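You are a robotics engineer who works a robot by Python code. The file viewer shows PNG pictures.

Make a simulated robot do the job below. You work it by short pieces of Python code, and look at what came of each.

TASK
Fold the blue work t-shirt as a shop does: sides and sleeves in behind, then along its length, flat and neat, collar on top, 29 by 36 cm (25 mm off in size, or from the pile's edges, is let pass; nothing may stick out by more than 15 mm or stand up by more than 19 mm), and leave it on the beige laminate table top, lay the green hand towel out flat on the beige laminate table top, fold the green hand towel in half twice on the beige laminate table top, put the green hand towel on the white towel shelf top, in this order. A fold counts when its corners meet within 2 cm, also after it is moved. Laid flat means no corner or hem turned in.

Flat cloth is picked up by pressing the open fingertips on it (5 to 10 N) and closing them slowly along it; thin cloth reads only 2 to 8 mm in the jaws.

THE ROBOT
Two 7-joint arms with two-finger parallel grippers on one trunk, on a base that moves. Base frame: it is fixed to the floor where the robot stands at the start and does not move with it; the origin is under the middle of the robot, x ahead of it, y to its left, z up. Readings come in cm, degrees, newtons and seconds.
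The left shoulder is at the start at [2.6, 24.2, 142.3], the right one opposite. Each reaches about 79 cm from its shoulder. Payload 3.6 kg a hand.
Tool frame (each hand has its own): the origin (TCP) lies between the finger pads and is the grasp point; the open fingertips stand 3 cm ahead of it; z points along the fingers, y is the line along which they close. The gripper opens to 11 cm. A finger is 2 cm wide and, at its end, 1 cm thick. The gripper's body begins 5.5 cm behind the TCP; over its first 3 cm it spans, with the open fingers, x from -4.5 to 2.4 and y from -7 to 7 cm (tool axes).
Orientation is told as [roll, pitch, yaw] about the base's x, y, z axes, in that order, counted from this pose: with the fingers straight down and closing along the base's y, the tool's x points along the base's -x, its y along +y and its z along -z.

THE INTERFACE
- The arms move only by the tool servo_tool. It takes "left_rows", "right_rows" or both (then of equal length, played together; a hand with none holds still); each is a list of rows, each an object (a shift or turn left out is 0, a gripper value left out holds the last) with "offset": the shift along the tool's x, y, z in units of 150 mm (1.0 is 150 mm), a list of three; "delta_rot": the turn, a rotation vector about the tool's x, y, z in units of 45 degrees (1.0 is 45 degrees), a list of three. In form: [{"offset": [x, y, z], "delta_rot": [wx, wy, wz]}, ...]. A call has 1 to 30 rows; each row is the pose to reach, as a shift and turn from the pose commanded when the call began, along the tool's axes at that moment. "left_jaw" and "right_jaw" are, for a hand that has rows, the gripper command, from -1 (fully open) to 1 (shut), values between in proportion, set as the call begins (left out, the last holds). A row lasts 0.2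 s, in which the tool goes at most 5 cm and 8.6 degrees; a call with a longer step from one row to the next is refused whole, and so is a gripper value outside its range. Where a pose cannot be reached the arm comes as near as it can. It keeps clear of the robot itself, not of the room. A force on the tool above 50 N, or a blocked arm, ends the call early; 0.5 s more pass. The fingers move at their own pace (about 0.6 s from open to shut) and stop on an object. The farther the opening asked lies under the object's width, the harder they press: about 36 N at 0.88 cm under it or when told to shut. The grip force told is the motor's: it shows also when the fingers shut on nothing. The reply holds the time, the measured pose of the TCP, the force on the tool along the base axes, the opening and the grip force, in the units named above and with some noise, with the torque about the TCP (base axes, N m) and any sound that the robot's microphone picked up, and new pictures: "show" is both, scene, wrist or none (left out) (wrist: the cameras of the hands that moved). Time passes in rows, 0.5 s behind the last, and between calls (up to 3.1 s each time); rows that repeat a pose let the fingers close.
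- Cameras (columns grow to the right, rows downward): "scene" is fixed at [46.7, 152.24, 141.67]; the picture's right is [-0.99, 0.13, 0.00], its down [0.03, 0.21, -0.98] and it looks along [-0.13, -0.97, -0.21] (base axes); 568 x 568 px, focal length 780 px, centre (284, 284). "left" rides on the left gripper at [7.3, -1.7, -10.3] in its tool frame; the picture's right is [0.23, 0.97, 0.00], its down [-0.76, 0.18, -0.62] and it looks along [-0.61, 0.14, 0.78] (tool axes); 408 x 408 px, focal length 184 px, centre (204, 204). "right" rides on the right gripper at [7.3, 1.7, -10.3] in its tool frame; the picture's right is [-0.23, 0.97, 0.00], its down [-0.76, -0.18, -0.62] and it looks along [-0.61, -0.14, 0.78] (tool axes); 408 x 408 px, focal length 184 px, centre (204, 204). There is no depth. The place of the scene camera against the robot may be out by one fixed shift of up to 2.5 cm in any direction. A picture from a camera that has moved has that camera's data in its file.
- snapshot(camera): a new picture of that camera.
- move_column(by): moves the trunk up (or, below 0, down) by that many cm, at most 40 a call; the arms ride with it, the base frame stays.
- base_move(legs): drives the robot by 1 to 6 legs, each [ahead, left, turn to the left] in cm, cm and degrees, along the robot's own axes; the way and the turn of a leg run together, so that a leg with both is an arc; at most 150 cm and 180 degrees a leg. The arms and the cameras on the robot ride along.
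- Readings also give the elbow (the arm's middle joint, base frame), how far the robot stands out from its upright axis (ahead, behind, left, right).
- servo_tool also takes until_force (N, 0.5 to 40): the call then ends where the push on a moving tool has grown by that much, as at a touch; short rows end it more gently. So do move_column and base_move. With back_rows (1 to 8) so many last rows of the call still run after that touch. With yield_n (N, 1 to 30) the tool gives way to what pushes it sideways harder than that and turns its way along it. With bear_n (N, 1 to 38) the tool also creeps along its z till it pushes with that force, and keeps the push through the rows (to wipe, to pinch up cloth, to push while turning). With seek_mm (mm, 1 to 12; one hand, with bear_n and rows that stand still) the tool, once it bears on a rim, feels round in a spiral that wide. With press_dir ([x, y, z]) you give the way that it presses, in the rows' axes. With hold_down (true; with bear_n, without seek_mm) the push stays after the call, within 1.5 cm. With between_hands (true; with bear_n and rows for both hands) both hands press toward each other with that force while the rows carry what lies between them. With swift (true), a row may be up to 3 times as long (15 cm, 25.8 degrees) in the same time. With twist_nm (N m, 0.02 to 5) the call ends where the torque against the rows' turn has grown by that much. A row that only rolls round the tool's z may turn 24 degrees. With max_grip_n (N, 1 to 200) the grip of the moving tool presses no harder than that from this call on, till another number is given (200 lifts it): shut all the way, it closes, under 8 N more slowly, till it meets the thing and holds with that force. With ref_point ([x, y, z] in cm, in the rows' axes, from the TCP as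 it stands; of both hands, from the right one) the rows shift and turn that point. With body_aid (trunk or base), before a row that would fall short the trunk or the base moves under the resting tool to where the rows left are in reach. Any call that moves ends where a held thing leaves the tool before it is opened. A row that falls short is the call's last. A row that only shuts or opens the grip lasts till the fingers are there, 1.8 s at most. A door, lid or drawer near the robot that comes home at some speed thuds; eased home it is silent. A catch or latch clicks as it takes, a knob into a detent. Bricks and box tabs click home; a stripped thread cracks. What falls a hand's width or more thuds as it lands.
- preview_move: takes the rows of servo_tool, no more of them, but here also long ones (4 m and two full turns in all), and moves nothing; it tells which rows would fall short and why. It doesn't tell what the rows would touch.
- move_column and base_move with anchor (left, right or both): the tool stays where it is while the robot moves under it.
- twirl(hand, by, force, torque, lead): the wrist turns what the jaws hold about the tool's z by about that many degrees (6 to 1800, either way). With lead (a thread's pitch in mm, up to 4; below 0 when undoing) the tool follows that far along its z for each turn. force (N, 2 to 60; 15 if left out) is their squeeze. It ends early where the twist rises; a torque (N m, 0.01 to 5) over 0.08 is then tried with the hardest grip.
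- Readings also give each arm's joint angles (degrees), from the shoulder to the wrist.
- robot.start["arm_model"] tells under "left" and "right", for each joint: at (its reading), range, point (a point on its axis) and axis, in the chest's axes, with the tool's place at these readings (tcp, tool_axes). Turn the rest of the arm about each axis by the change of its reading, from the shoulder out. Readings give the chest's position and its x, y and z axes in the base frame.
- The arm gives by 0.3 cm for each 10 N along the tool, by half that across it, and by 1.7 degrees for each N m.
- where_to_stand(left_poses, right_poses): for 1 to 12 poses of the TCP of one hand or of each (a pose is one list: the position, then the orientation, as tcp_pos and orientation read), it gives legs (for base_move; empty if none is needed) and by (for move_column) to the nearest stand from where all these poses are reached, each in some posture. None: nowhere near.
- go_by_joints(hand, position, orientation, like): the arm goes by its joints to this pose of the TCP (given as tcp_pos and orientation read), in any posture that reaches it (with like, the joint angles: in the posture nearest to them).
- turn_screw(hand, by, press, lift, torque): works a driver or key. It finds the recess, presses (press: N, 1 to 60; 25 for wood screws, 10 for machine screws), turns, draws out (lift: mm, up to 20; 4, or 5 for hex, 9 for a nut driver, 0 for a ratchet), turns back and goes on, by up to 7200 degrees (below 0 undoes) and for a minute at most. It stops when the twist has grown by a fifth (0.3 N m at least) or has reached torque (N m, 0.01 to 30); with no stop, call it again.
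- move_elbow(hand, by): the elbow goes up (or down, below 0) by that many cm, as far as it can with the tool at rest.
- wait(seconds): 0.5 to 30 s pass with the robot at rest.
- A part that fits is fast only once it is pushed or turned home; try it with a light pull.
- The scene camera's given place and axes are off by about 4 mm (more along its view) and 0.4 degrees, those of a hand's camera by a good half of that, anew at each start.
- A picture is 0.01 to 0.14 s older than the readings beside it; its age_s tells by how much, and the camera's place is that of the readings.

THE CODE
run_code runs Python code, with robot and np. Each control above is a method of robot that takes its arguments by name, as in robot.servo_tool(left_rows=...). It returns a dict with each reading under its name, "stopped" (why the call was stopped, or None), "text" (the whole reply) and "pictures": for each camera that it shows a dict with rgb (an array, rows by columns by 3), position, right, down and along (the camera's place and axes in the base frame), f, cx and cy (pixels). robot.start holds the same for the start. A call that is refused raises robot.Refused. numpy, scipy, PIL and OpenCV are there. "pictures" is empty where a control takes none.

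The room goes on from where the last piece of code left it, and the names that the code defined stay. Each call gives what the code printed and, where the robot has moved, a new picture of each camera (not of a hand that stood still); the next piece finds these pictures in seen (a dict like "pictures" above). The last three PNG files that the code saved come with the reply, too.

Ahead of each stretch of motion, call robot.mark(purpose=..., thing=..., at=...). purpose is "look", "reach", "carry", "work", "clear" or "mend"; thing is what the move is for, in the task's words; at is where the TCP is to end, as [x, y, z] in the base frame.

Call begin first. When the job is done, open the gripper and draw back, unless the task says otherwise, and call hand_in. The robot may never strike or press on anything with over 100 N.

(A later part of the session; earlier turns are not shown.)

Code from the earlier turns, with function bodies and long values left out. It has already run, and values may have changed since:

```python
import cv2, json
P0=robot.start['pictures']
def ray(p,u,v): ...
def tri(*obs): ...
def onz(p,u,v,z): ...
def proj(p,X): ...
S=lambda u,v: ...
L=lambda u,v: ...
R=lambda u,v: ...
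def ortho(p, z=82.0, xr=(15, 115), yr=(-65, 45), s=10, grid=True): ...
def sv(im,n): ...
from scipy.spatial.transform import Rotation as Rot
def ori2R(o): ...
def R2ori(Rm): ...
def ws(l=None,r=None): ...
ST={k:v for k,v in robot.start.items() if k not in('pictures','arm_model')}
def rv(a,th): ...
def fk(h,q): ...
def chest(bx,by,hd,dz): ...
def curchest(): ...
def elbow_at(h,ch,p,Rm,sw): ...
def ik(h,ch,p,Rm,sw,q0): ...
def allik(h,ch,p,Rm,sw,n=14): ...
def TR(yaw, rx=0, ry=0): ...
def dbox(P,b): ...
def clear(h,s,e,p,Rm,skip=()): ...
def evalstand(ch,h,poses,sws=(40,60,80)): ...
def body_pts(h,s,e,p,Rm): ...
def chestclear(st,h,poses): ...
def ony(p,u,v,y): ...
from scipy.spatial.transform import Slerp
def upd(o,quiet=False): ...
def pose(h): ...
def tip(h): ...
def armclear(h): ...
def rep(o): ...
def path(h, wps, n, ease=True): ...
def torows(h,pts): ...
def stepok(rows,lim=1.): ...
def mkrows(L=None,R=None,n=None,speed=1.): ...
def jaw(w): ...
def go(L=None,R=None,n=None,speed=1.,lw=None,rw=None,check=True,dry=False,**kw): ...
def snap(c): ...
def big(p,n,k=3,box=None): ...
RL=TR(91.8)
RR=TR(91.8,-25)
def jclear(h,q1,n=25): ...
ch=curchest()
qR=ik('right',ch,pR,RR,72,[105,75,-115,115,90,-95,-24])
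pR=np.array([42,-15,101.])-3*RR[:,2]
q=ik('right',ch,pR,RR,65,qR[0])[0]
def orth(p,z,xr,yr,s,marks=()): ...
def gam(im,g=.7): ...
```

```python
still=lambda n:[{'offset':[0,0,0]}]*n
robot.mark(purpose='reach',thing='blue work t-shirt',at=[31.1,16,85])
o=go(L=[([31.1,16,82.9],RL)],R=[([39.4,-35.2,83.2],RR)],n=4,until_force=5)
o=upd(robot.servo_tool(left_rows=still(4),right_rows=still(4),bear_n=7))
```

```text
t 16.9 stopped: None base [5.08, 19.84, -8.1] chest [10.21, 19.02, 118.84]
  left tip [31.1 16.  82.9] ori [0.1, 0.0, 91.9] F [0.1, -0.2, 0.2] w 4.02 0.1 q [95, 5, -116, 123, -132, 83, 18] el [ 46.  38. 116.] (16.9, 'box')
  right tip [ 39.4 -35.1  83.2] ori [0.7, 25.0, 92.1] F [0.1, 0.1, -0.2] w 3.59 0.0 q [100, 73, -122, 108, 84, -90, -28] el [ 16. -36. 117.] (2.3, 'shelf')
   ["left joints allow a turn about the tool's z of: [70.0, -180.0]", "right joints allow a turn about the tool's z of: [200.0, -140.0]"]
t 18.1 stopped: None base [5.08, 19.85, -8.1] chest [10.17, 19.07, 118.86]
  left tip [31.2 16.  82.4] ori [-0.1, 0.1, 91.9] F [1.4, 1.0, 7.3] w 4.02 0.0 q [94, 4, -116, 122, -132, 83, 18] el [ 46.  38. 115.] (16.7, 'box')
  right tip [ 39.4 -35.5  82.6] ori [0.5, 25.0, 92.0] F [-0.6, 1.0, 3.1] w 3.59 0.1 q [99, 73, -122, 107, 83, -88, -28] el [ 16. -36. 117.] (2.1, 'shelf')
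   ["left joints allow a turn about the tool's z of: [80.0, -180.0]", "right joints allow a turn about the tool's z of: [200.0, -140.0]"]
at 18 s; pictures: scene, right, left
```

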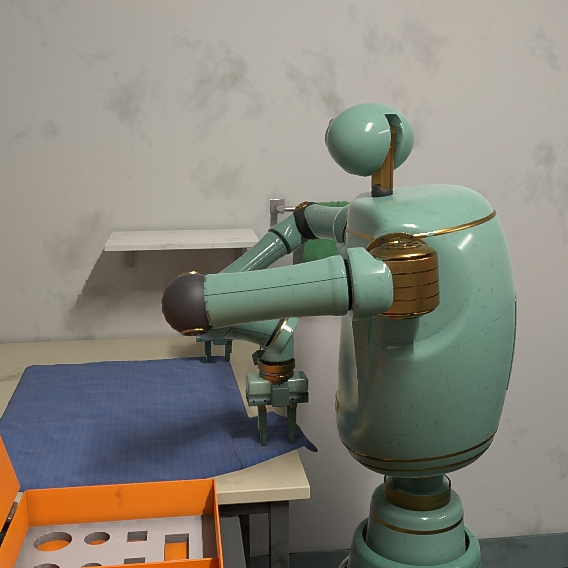

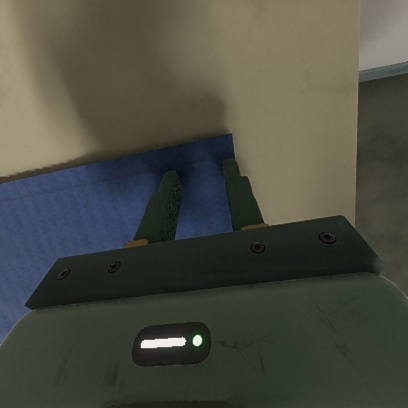

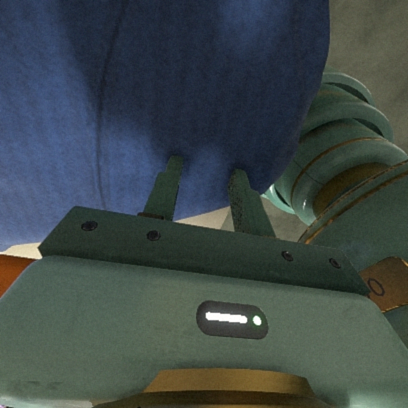

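```python
robot.mark(purpose='work',thing='blue work t-shirt',at=[31.1,16,85.4])
o=upd(robot.servo_tool(right_rows=still(2),bear_n=7))
o=upd(robot.servo_tool(left_rows=still(6),right_rows=still(6),bear_n=7,left_jaw=1,right_jaw=1,max_grip_n=7.5,show='wrist'))
big(o['pictures']['left'],'a',5,(110,80,310,240));big(o['pictures']['right'],'b',5,(110,80,310,240))
```

```text
t 18.7 stopped: None base [5.08, 19.85, -8.1] chest [10.15, 19.09, 118.84]
  left tip [31.1 16.  82.4] ori [-0.1, 0.1, 91.9] F [1.7, 0.4, 6.5] w 4.02 0.1 q [94, 4, -116, 122, -132, 83, 18] el [ 46.  38. 115.] (16.7, 'box')
  right tip [ 39.5 -35.6  82.6] ori [0.8, 25.0, 91.7] F [-0.9, 1.5, 6.2] w 3.59 0.2 q [99, 73, -122, 106, 84, -88, -28] el [ 16. -35. 117.] (2.1, 'shelf')
   ["right joints allow a turn about the tool's z of: [200.0, -140.0]"]
t 22.7 stopped: None base [5.08, 19.84, -8.1] chest [10.13, 19.06, 118.84]
  left tip [31.2 16.  82.4] ori [-0.2, 0.4, 91.5] F [-0.3, -1.3, 6.4] w 0.46 8.5 q [94, 5, -117, 123, -133, 83, 18] el [ 46.  38. 115.] (16.7, 'box')
  right tip [ 39.5 -35.6  82.6] ori [1.0, 25.0, 92.2] F [0.6, 0.2, 8.1] w 0.46 9.7 q [99, 73, -122, 106, 84, -88, -29] el [ 16. -35. 117.] (2.1, 'shelf')
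   ["left joints allow a turn about the tool's z of: [80.0, -180.0]", "right joints allow a turn about the tool's z of: [200.0, -140.0]"]
at 23 s; pictures: scene, right, left, a.png, b.png
```

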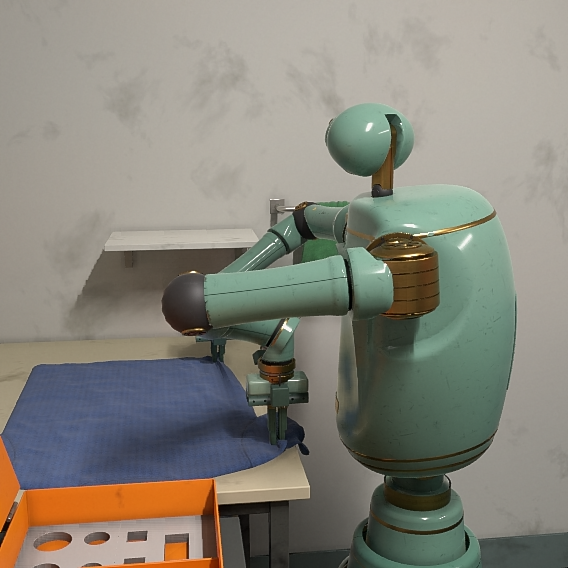

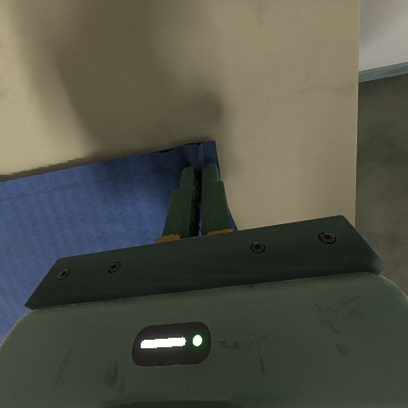

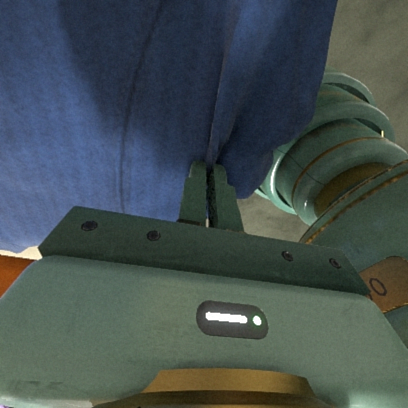

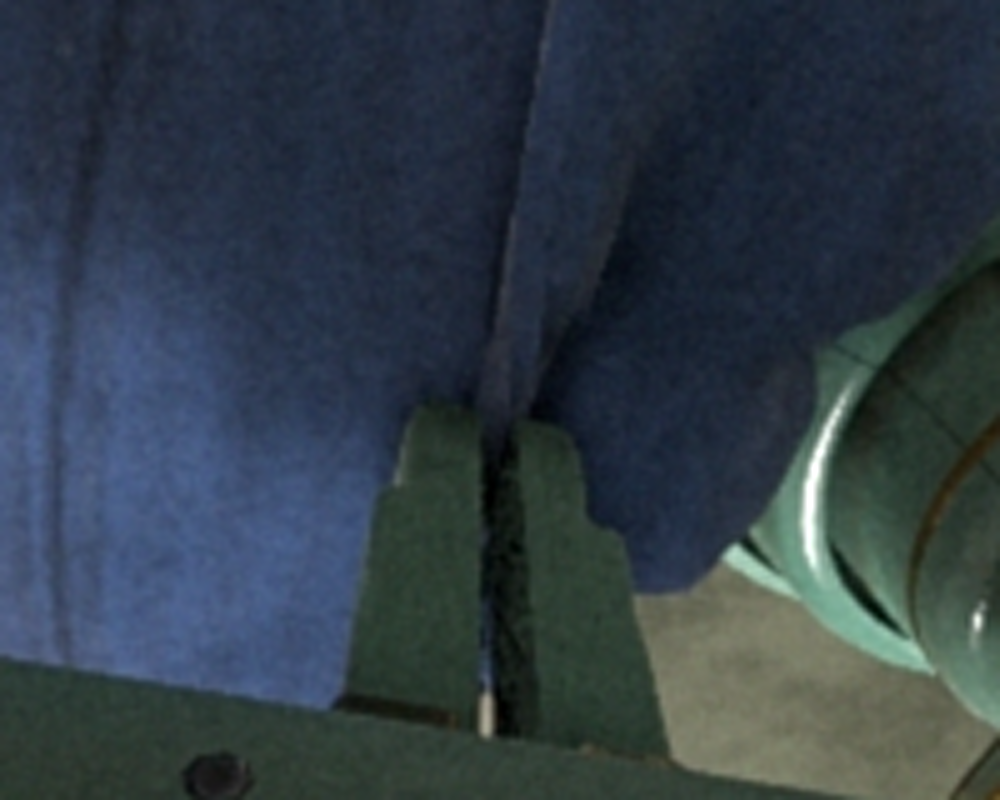

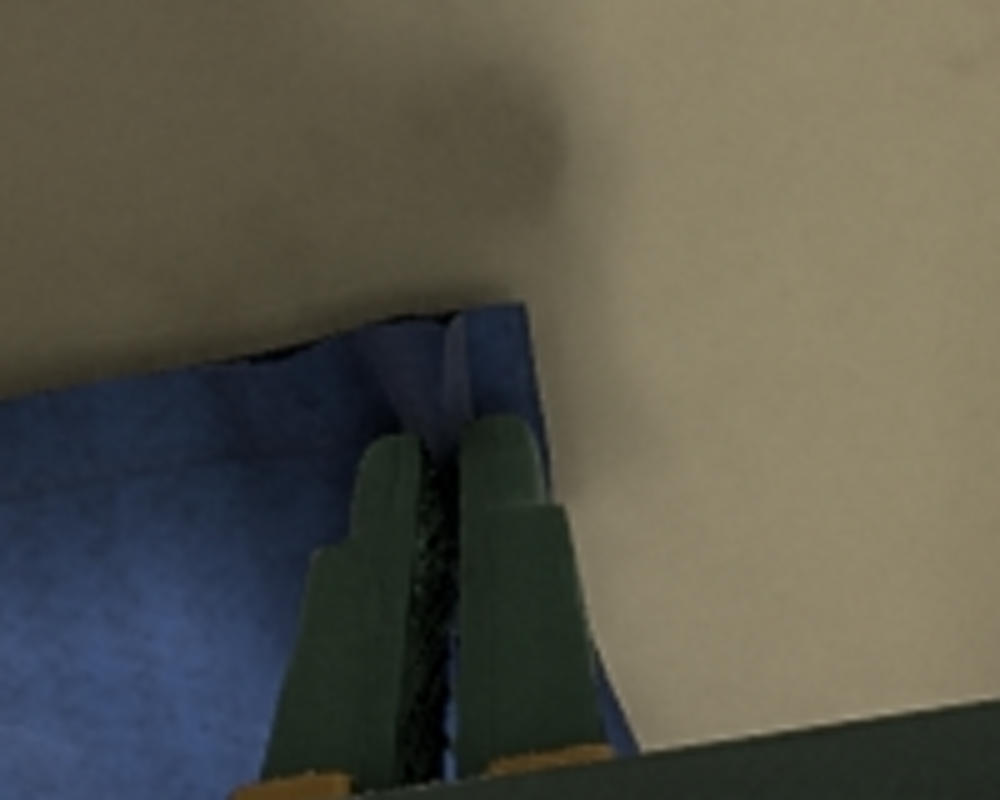

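```python
a=orth(P0['scene'],82.1,(20,95),(-45,40),12);b=orth(seen['scene'],82.1,(20,95),(-45,40),12)
sv(a,'a');sv(b,'b')
```

```text
at 23 s; pictures: a.png, b.png
```

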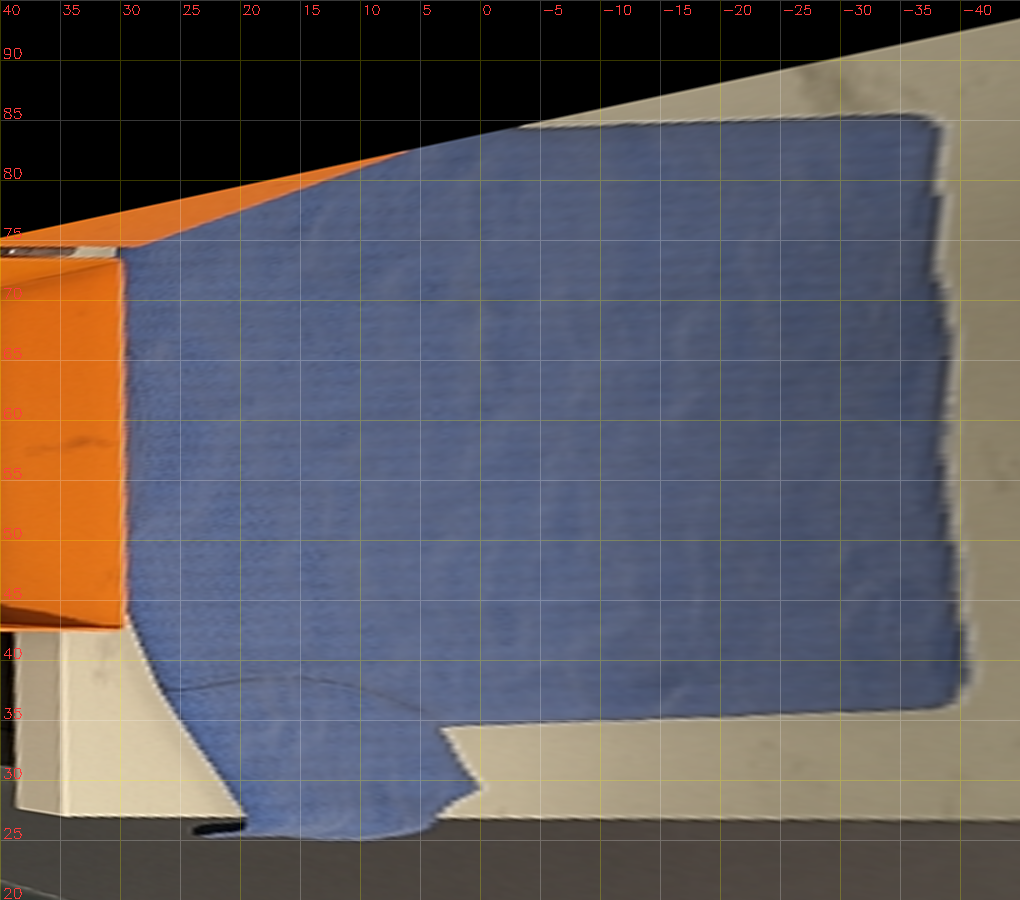

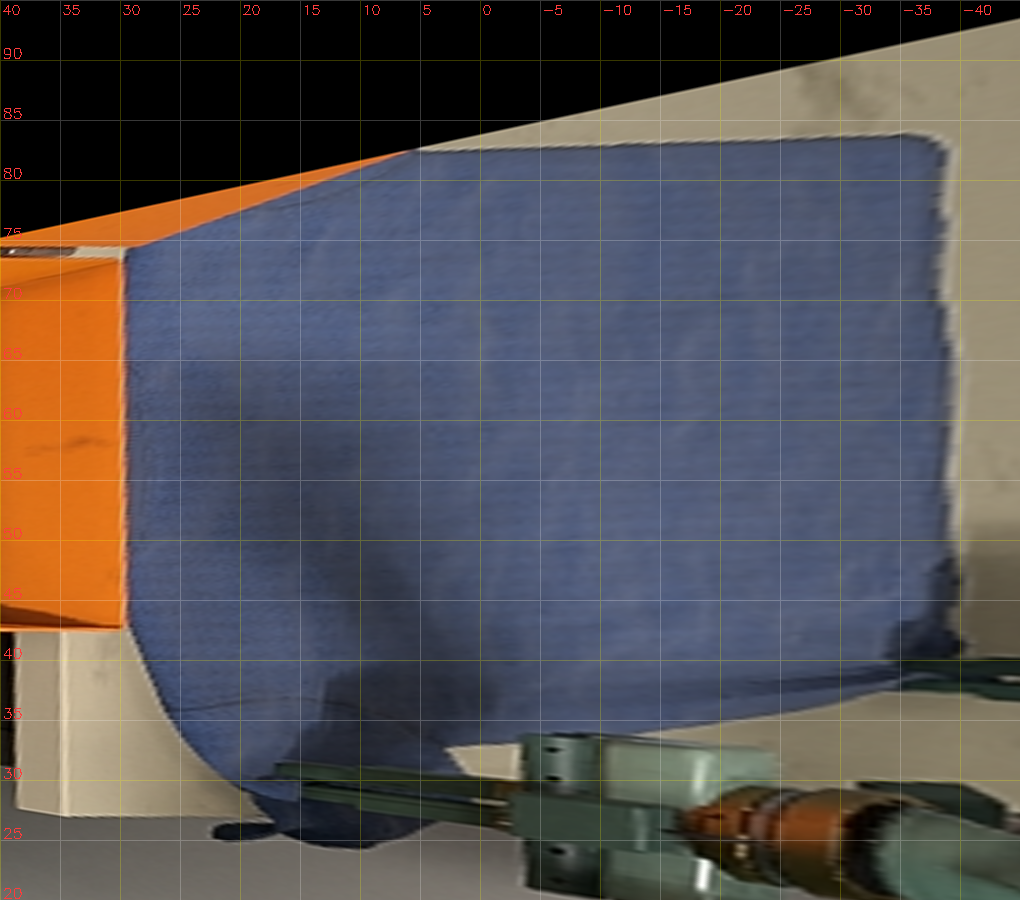

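```python
def arc(a,b,hgt,Ra,Rb=None,k=8):
    a=np.array(a,float);b=np.array(b,float);out=[]
    sl=Slerp([0,1],Rot.from_matrix(np.array([Ra,Ra if Rb is None else Rb])))
    for i in range(1,k+1):
        th=np.pi*i/k;s=(1-np.cos(th))/2
        out.append((a+(b-a)*s+np.array([0,0,hgt*np.sin(th)]),sl(i/k).as_matrix()))
    return out
def arcrows(specs,n):
    # specs: {hand:(end,height,Rend)}; both hands at the same angle of their arcs
    rows={}
    for h,(b,hg,Rb) in specs.items():
        a=tip(h);b=np.array(b,float);Ra=pose(h)[1];sl=Slerp([0,1],Rot.from_matrix(np.array([Ra,Rb])));pts=[]
        for i in range(1,n+1):
            t=i/n;t=.6*t+.4*(3*t*t-2*t**3);th=np.pi*t;s=(1-np.cos(th))/2
            pts.append((a+(b-a)*s+np.array([0,0,hg*np.sin(th)]),sl(min(t,1)).as_matrix()))
        rows[h+'_rows']=torows(h,pts)
    return rows
rows=arcrows({'left':([54.5,16.7,83.9],9.3,RL),'right':([49.5,-35.3,84.0],3.7,RR)},16)
print(robot.preview_move(**rows)['text'])
robot.mark(purpose='work',thing='blue work t-shirt',at=[54.5,16.7,86.9])
o=upd(robot.servo_tool(**rows,max_grip_n=20,until_force=None) if False else robot.servo_tool(**rows,max_grip_n=20))
```

```text
every row is in reach
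t 26.3 stopped: None base [5.08, 19.84, -8.1] chest [10.21, 19.04, 118.79]
  left tip [54.5 16.7 83.6] ori [0.1, -0.3, 92.0] F [0.4, 0.0, 0.5] w 0.41 22.7 q [98, 12, -113, 84, -110, 79, -31] el [ 47.  42. 117.] (15.8, 'box')
  right tip [ 49.4 -35.3  83.7] ori [0.6, 25.0, 91.5] F [0.2, 0.5, 0.8] w 0.38 19.5 q [98, 57, -118, 86, 93, -87, -36] el [ 24. -32. 117.] (2.6, 'shelf')
   ["left joints allow a turn about the tool's z of: [140.0, -230.0]", "right joints allow a turn about the tool's z of: [210.0, -130.0]"]
at 26 s; pictures: scene, right, left
```

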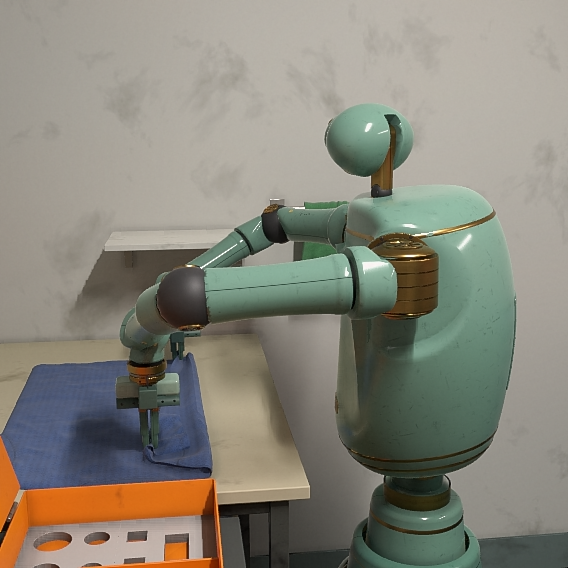

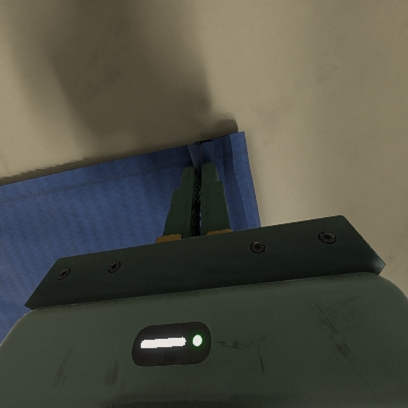

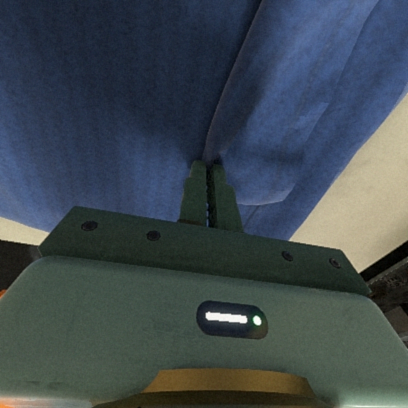

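```python
big(seen['scene'],'c',5,(60,320,260,500))
sv(gam(orth(seen['right'],82.6,(36,64),(-46,-22),32)),'a');sv(gam(orth(seen['left'],82.8,(36,70),(-2,32),28)),'b')
```

```text
at 26 s; pictures: c.png, a.png, b.png
```

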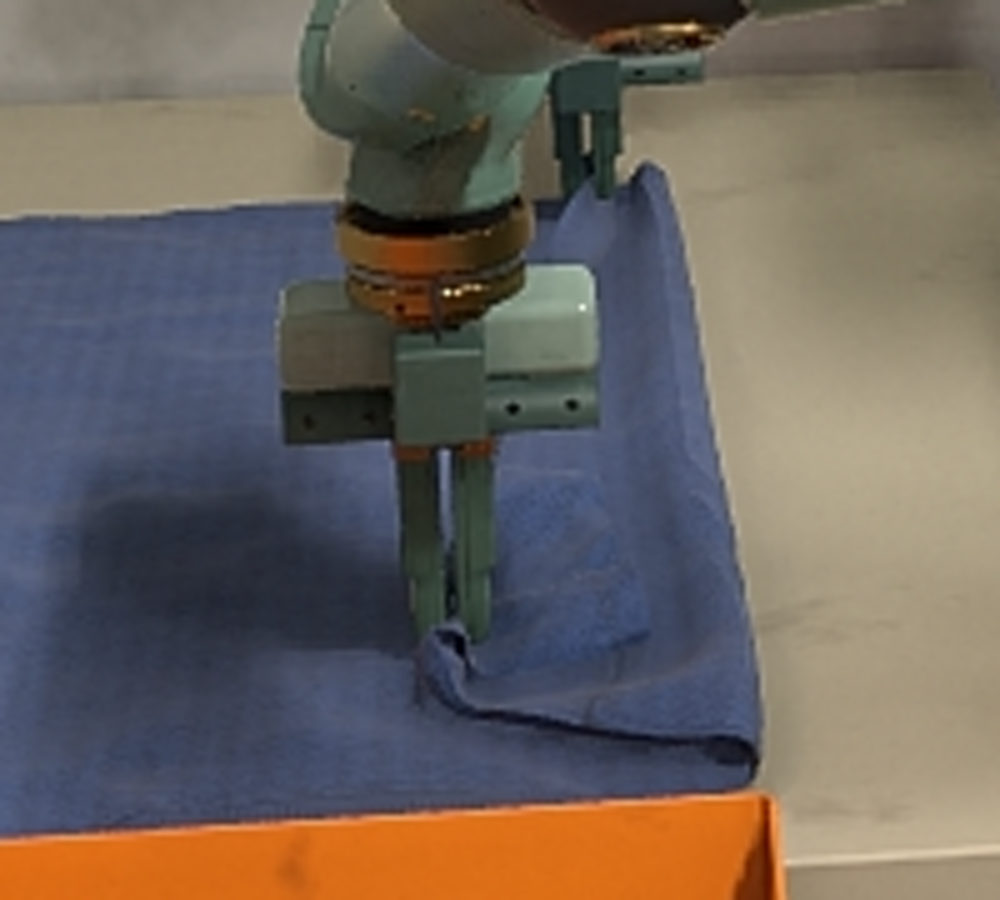

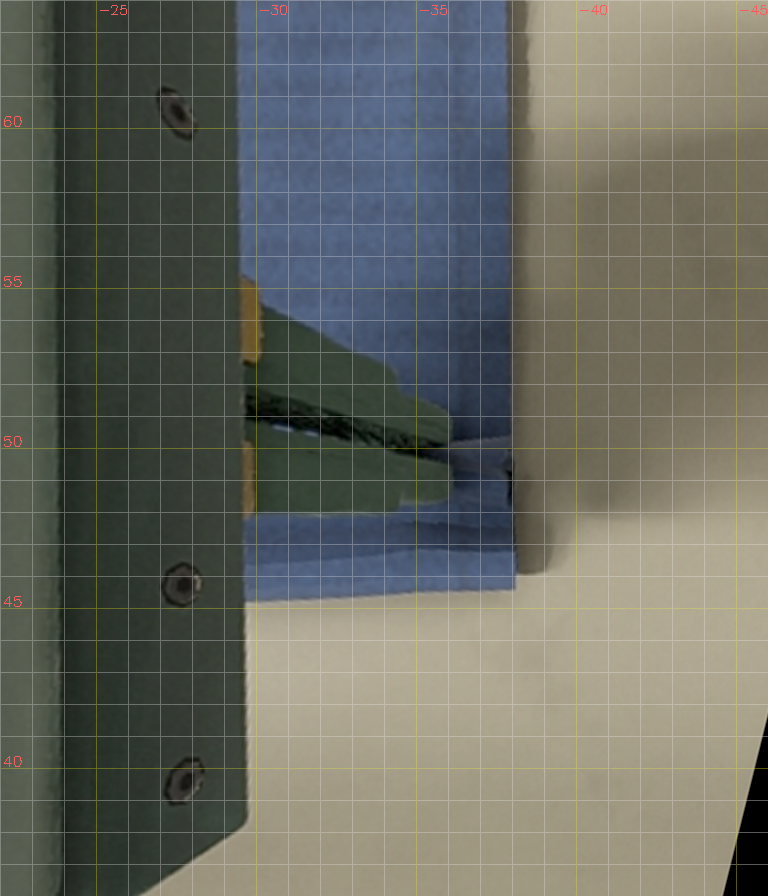

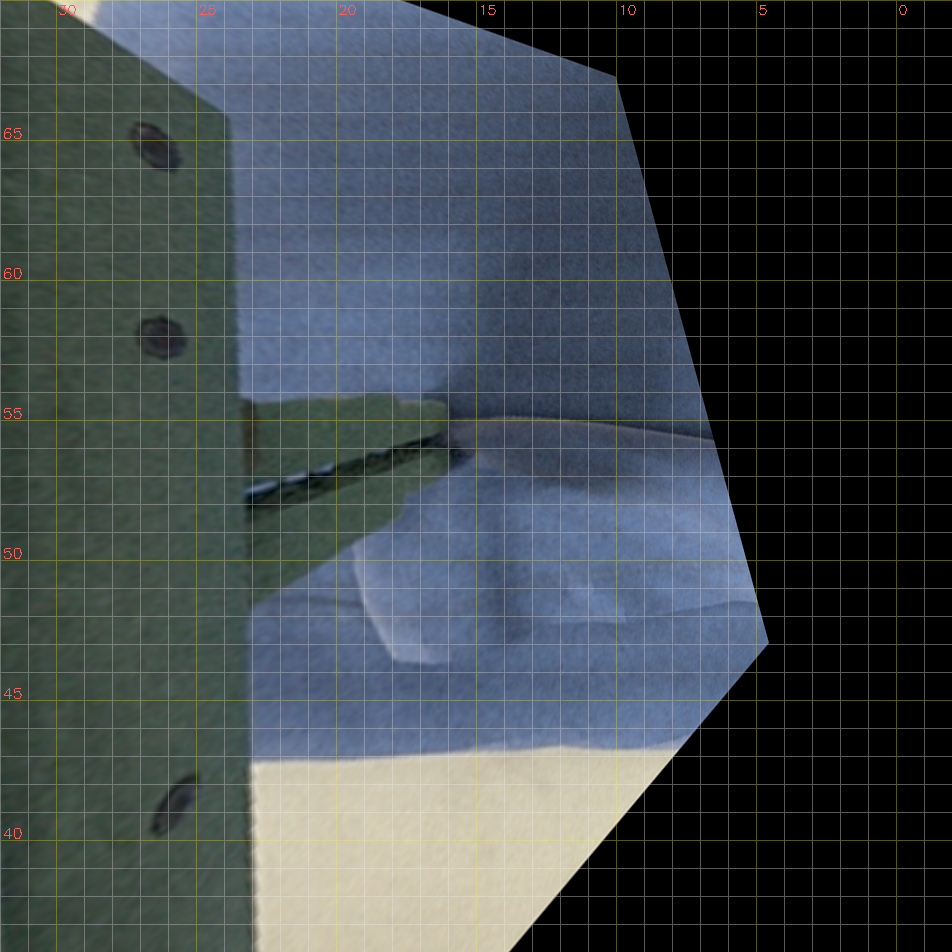

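```python
robot.mark(purpose='clear',thing='blue work t-shirt',at=[52,15,95])
tl,tr=tip('left'),tip('right')
rows=mkrows(L=[(tl+[0.5,0,2],RL),(tl+[-3,-1,8],RL)],R=[(tr+[0.7,0.5,2],RR),(tr+[0,4,6],RR)],n=6)
rows={k:still(2)+v for k,v in rows.items()}
o=upd(robot.servo_tool(**rows,left_jaw=jaw(4),right_jaw=jaw(4)))
big(snap('scene'),'c',5,(60,320,260,500))
```

```text
t 28.7 stopped: None base [5.08, 19.84, -8.1] chest [10.19, 19.05, 118.79]
  left tip [51.5 15.8 91.6] ori [0.0, -0.4, 92.0] F [0.3, 0.1, 0.2] w 4.02 0.1 q [107, 13, -110, 94, -108, 86, -27] el [ 47.  43. 122.] (19.7, 'lid')
  right tip [ 49.4 -31.4  89.7] ori [1.1, 24.9, 92.4] F [-0.1, 0.1, -0.1] w 4.0 0.0 q [106, 57, -117, 95, 101, -99, -28] el [ 24. -32. 120.] (4.5, 'shelf')
   ["left joints allow a turn about the tool's z of: [140.0, -230.0]", "right joints allow a turn about the tool's z of: [200.0, -140.0]"]
at 29 s; pictures: scene, right, left, c.png
```

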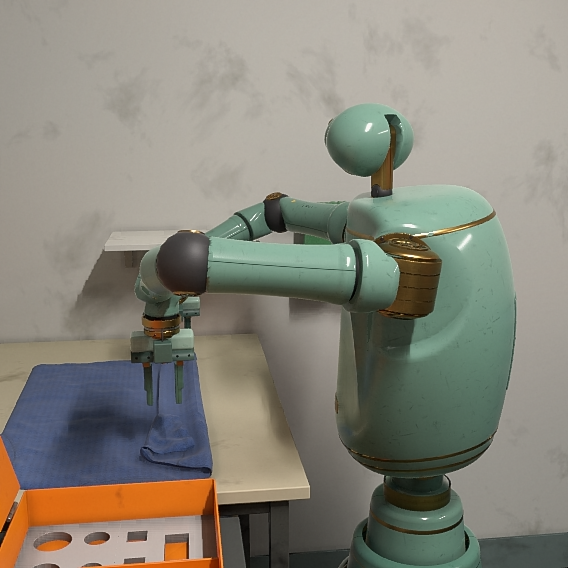

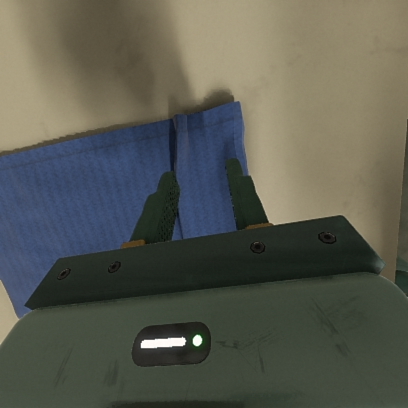

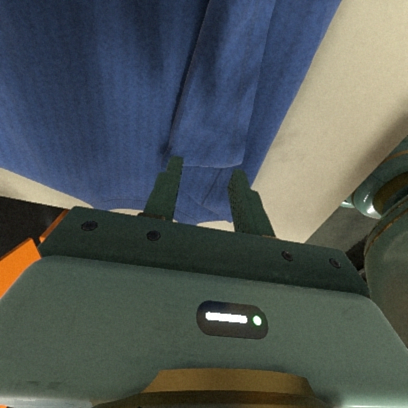

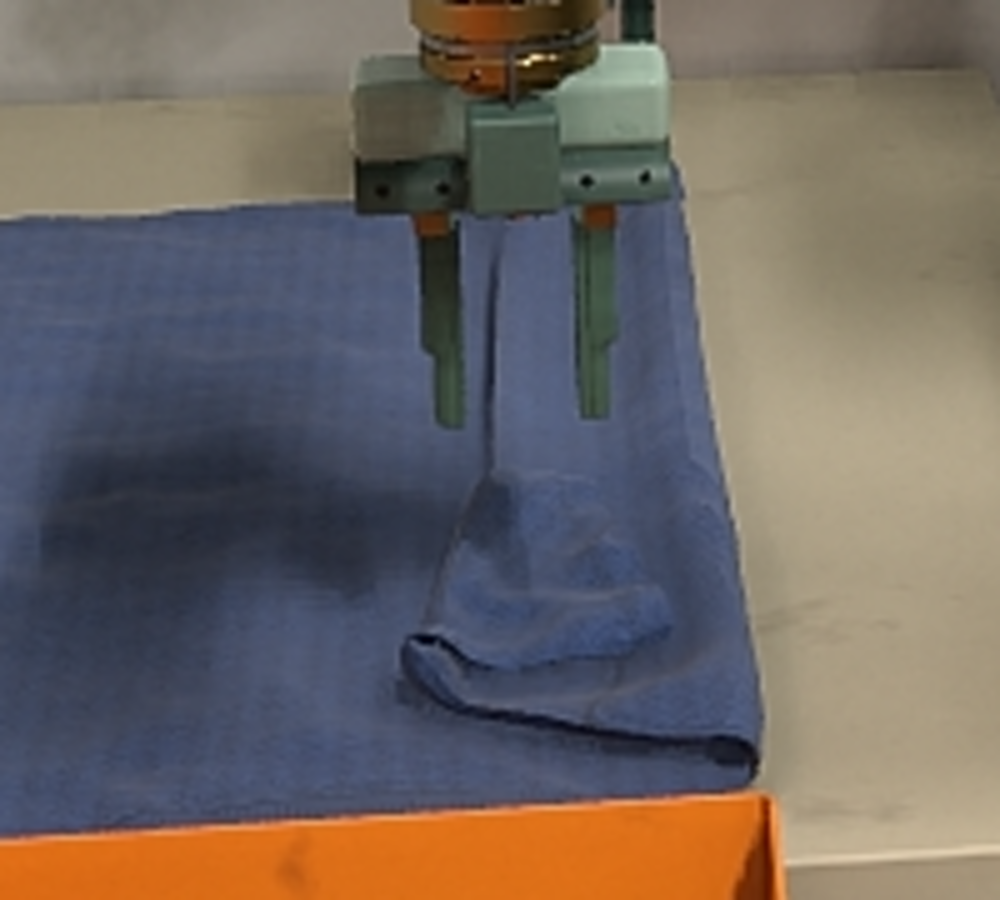

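```python
sv(gam(orth(seen['right'],82.6,(36,70),(-46,-15),28)),'a');sv(gam(orth(seen['left'],83,(36,70),(-2,34),28)),'b')
big(seen['right'],'c',6,(120,70,280,230))
```

```text
at 29 s; pictures: a.png, b.png, c.png
```

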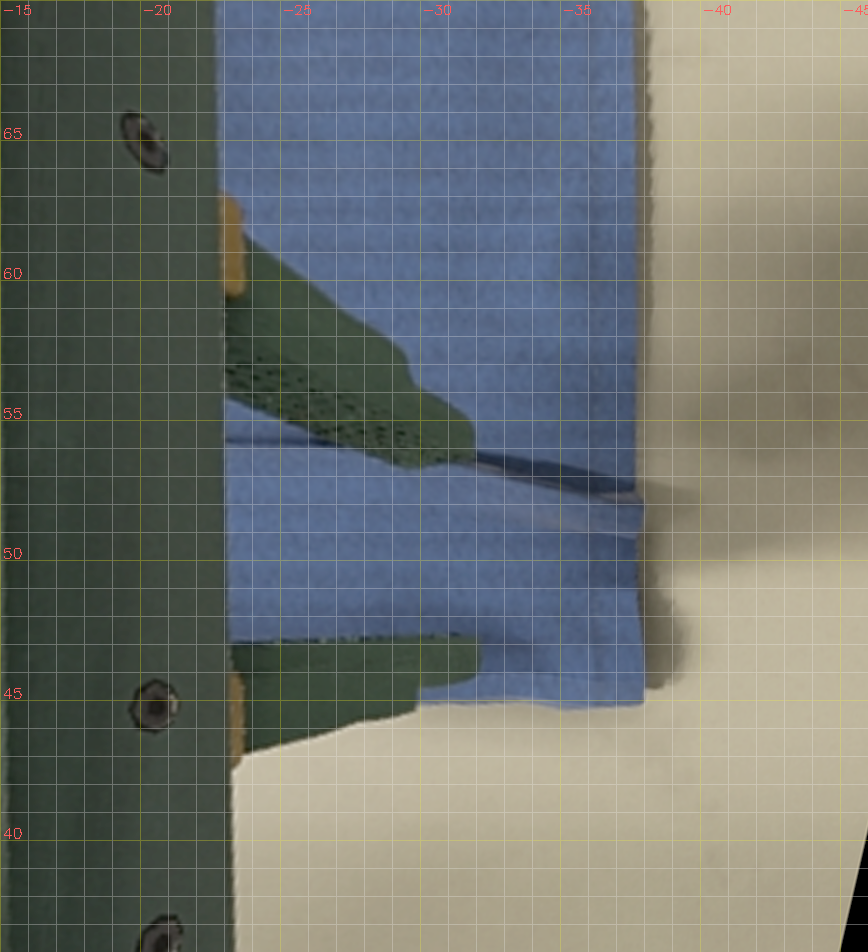

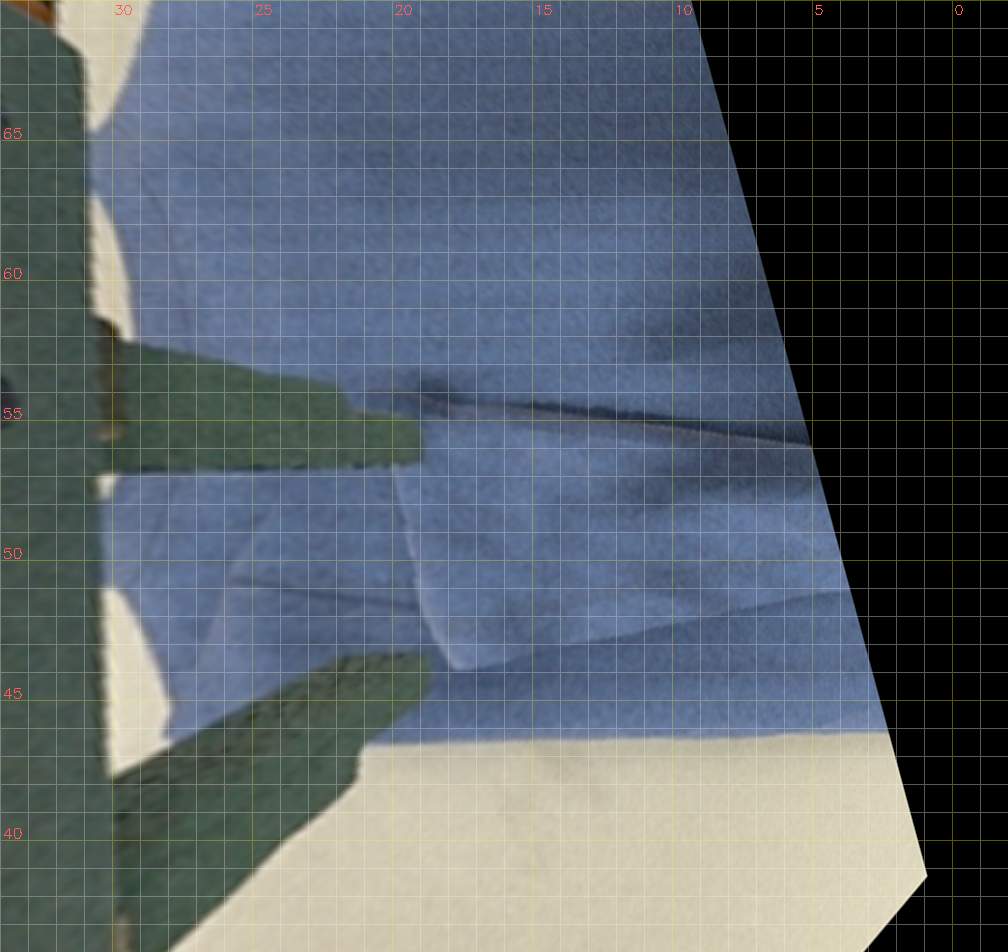

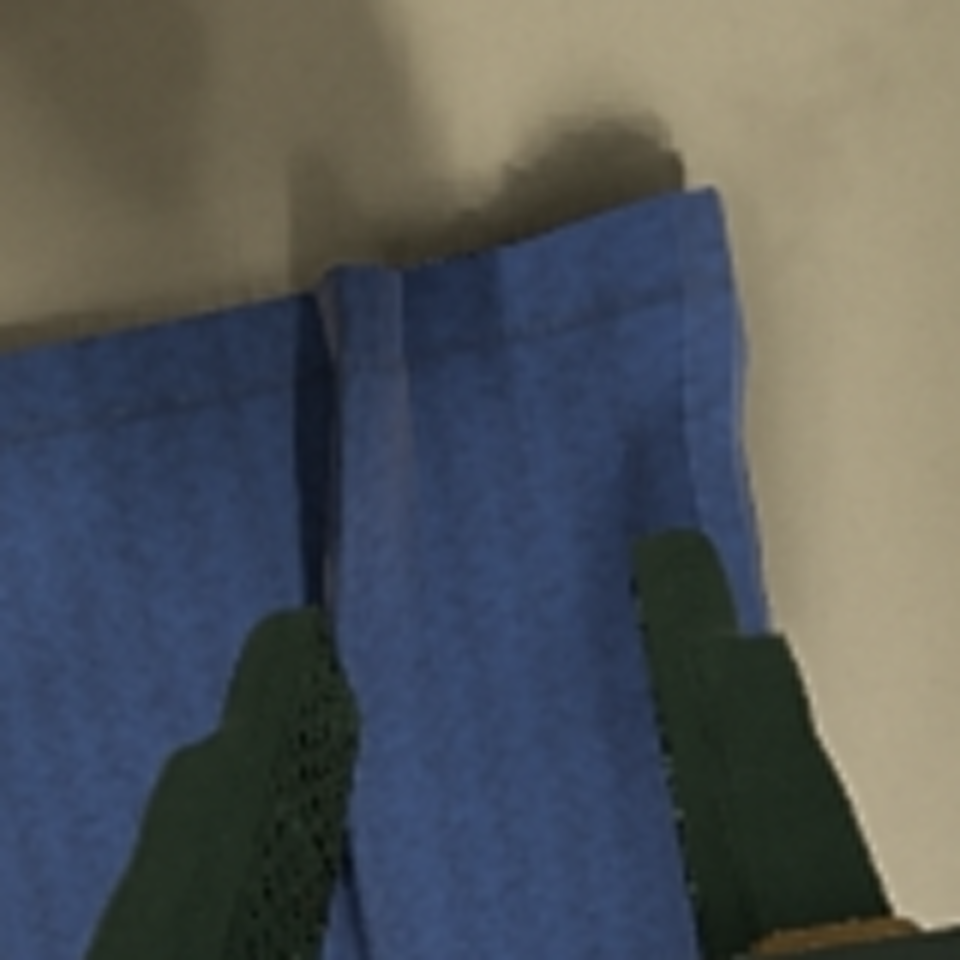

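```python
ps=seen['scene'];pl=seen['left'];pr=seen['right']
# scene camera shift, from the table corner and edge seen by the hands
Z=lambda u,v:(ps,60+u/5,320+v/5)
print('tail tip',tri(Z(668,632),(pl,242,164)))
print('fold top at shoulder',tri(Z(755,745),(pl,232,221)))
print('loop top',ony(*Z(420,635),19.5),'loop foot',ony(*Z(405,690),21), 'side loop',ony(*Z(745,737),27.3),ony(*Z(745,783),27.6))
big(pl,'a',7,(130,90,290,240));big(ps,'b',12,(125,400,225,485))
```

```text
tail tip (array([45.9, 17.8, 82.9]), [0.09, 0.09])
fold top at shoulder (array([43.3, 27.8, 82.9]), [0.3, 0.3])
loop top [54.6 19.5 84.1] loop foot [55.1 21.  82.7] side loop [43.3 27.3 83.1] [43.4 27.6 81.6]
at 29 s; pictures: a.png, b.png
```

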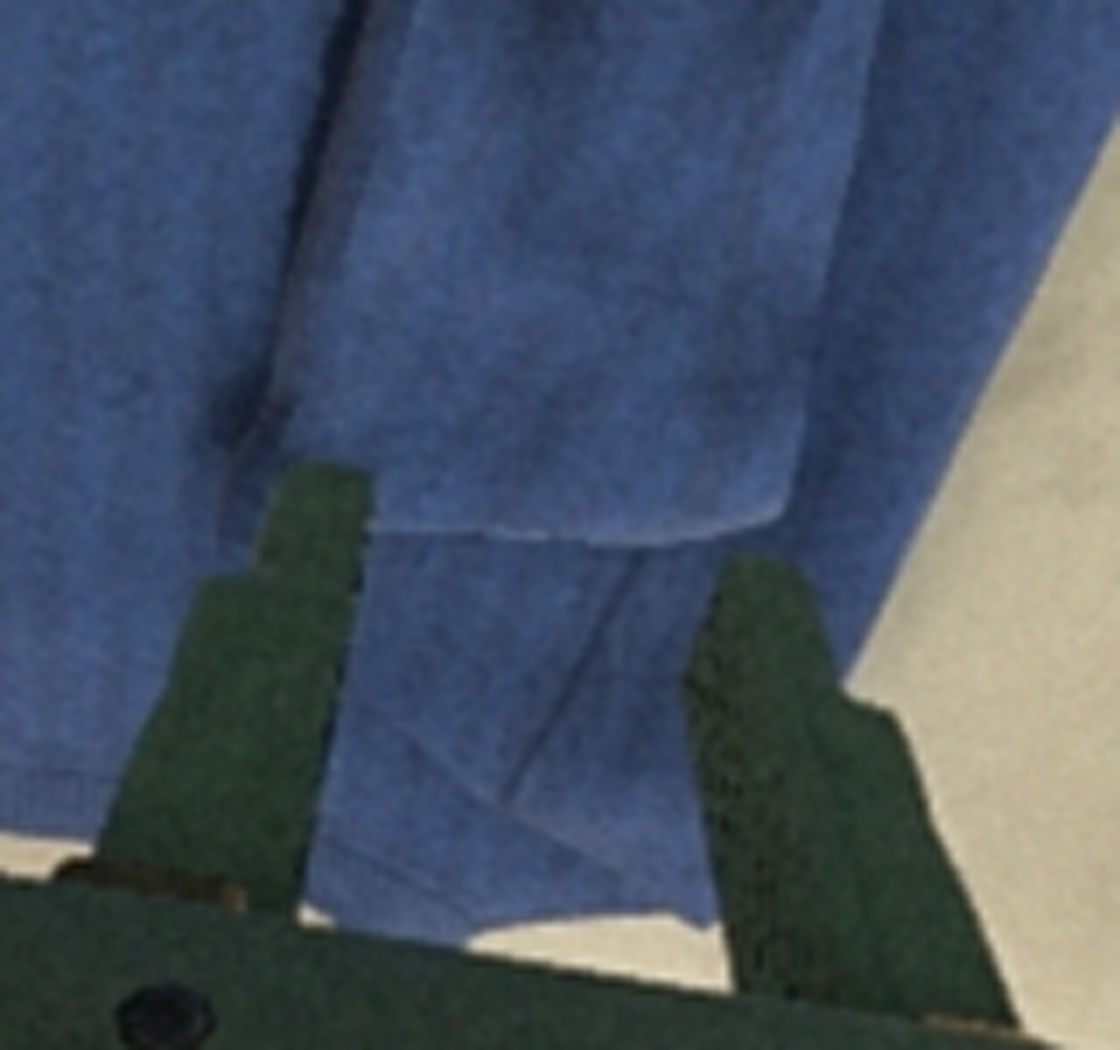

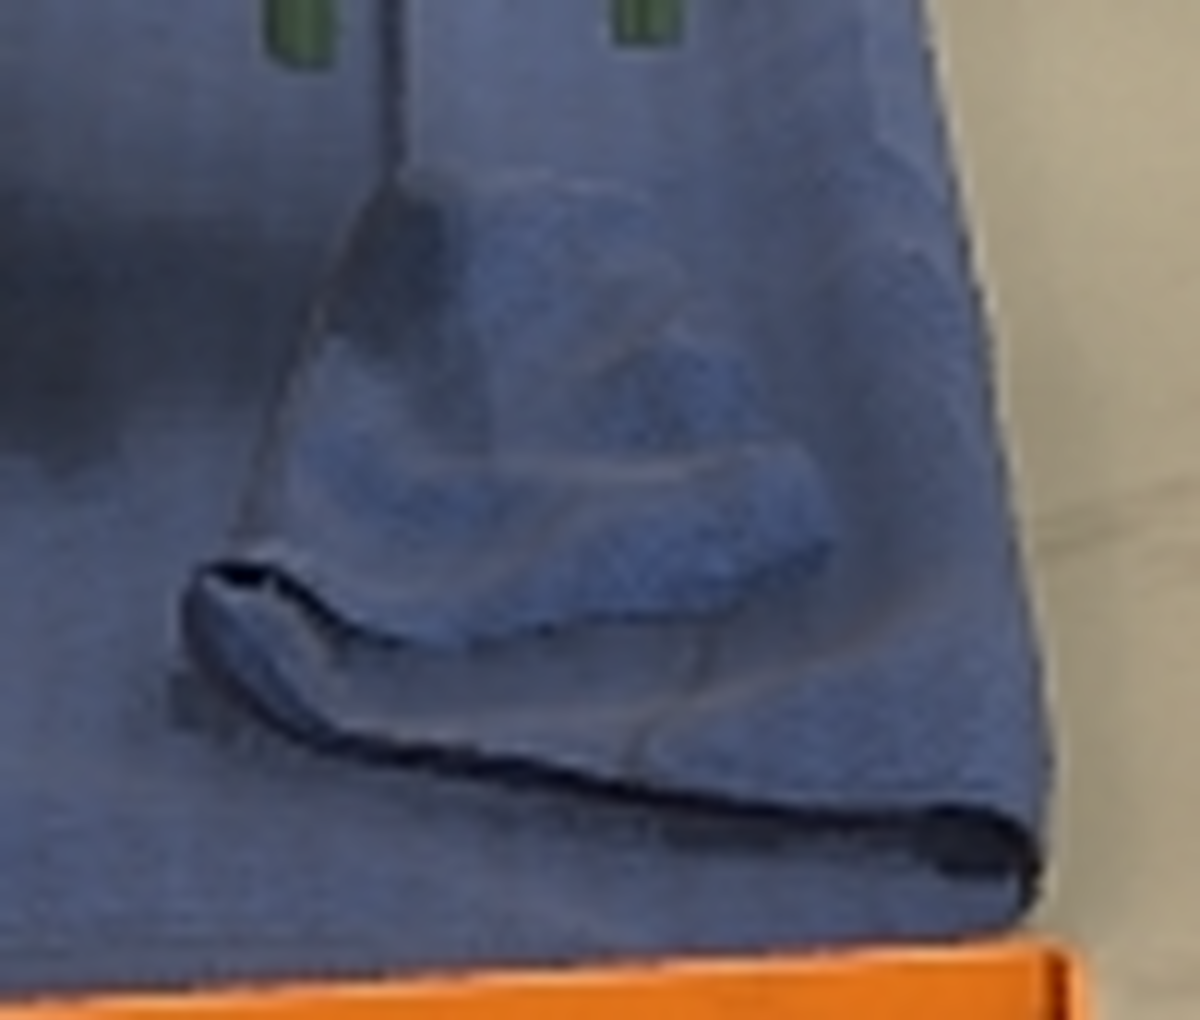

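```python
robot.mark(purpose='work',thing='blue work t-shirt',at=[56.5,-34,86])
o=go(R=[([49.0,-35,86],RR),([49.3,-35.4,83.4],RR),([52,-35.3,83.25],RR),([56.5,-35.1,83.25],RR),([55,-33,87],RR),([49.8,-30,85.5],RR)],
     L=[([50.6,18.3,87],RL)],n=18,rw=0.6,lw=8)
big(snap('right'),'a',5,(100,40,300,230))
```

```text
t 33.3 stopped: None base [5.08, 19.84, -8.1] chest [10.2, 19.03, 118.89]
  left tip [50.6 18.3 87. ] ori [0.1, 0.1, 91.5] F [-0.1, 0.0, 0.1] w 8.02 0.1 q [102, 17, -112, 98, -112, 81, -24] el [ 47.  45. 120.] (16.5, 'box')
  right tip [ 49.8 -30.   85.5] ori [1.0, 24.9, 92.0] F [-0.2, 0.1, 0.0] w 0.57 0.0 q [101, 53, -118, 92, 97, -93, -26] el [ 26. -31. 118.] (4.4, 'shelf')
   ["left joints allow a turn about the tool's z of: [150.0, -220.0]", "right joints allow a turn about the tool's z of: [200.0, -140.0]"]
at 33 s; pictures: scene, right, left, a.png
```

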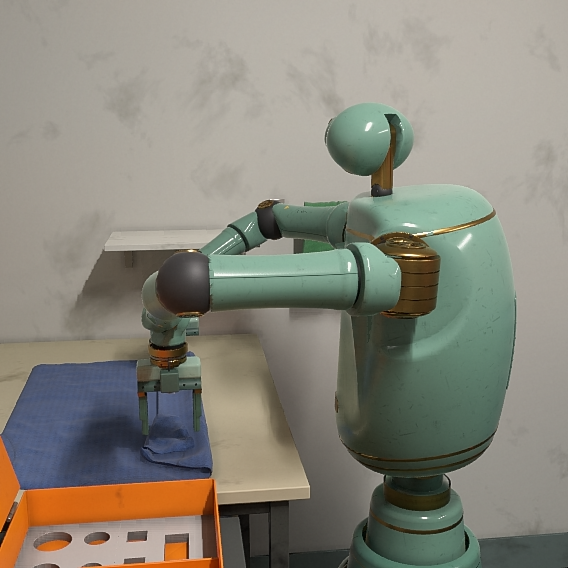

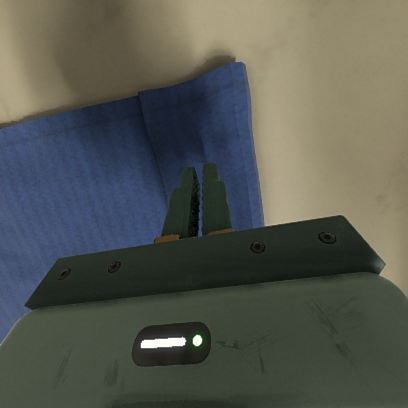

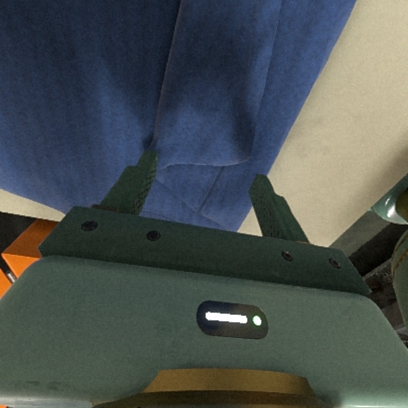

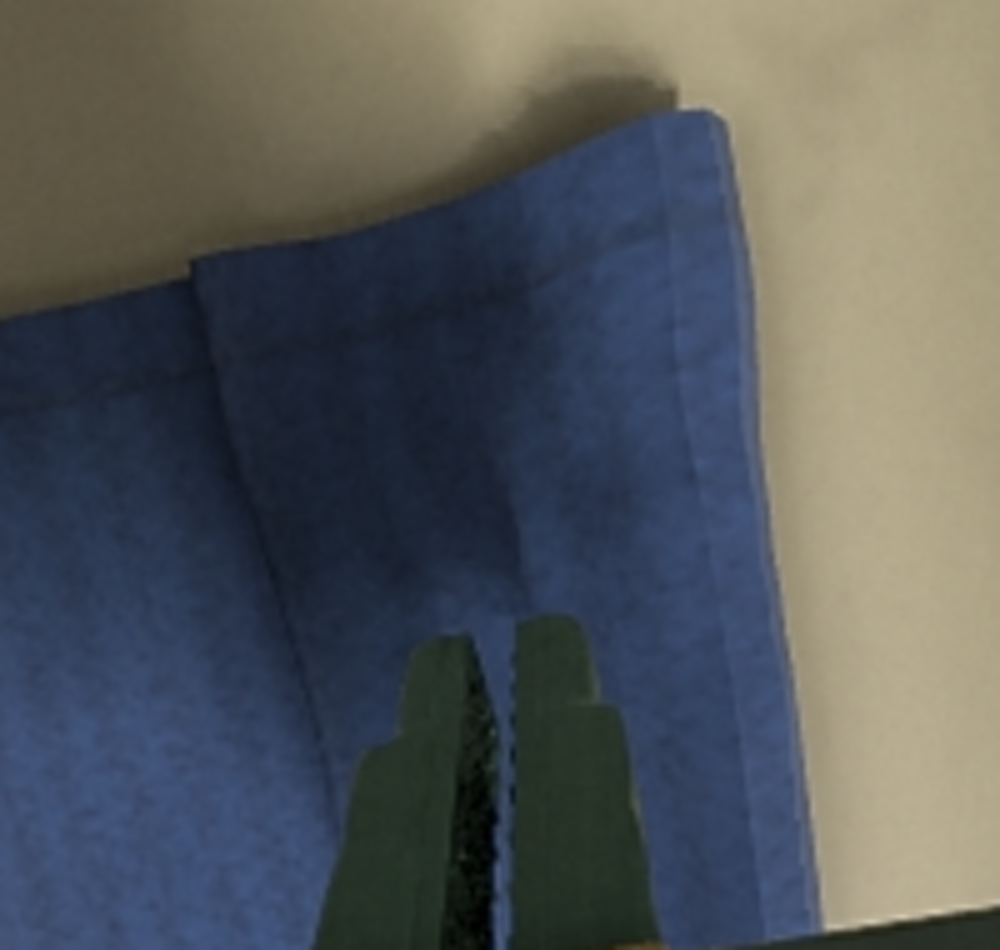

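```python
robot.mark(purpose='reach',thing='blue work t-shirt',at=[50.4,17.6,86])
o=go(L=[([50.4,17.6,83.3],RL)],R=[([48.5,-32.5,83.2],RR)],n=5,rw=3,until_force=6)
o=upd(robot.servo_tool(left_rows=still(3),right_rows=still(3),bear_n=5),True);print(tip('left'),tip('right'),ST['left_ft_force'],ST['right_ft_force'])
robot.mark(purpose='work',thing='blue work t-shirt',at=[37.9,17.6,85.8])
tl,tr=tip('left'),tip('right')
o=go(L=[(tl+[-12.3,0,0],pose('left')[1])],R=[(tr+[-13.8,0,0],pose('right')[1])],n=12,bear_n=5)
```

```text
t 35.9 stopped: None base [5.08, 19.84, -8.1] chest [10.2, 19.03, 118.89]
  left tip [50.4 17.6 83.3] ori [0.1, 0.0, 92.0] F [0.1, 0.0, 0.5] w 8.02 0.0 q [98, 15, -114, 94, -114, 78, -22] el [ 47.  44. 117.] (14.8, 'box')
  right tip [ 48.5 -32.5  83.2] ori [0.5, 25.0, 91.8] F [-0.1, 0.6, 0.1] w 2.97 0.1 q [98, 56, -118, 91, 92, -89, -30] el [ 25. -32. 117.] (3.0, 'shelf')
   ["left joints allow a turn about the tool's z of: [150.0, -220.0]", "right joints allow a turn about the tool's z of: [200.0, -140.0]"]
[50.4 17.6 82.9] [ 48.5 -32.7  82.8] [0.4, 0.0, 2.5] [-0.2, 0.6, 1.0]
t 39.8 stopped: None base [5.08, 19.85, -8.1] chest [10.13, 19.05, 118.9]
  left tip [38.2 17.6 82.8] ori [-0.4, 0.0, 91.9] F [1.4, -0.5, 5.3] w 8.02 1.2 q [96, 13, -116, 117, -128, 80, 4] el [ 47.  43. 116.] (14.6, 'box')
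  right tip [ 34.8 -32.8  82.8] ori [0.2, 25.1, 91.7] F [1.6, 1.2, 5.5] w 2.97 0.1 q [97, 79, -121, 119, 80, -94, -20] el [ 13. -36. 117.] (4.6, 'shelf')
   ["left joints allow a turn about the tool's z of: [190.0, -200.0]", "right joints allow a turn about the tool's z of: [190.0, -150.0]"]
at 40 s; pictures: scene, right, left
```

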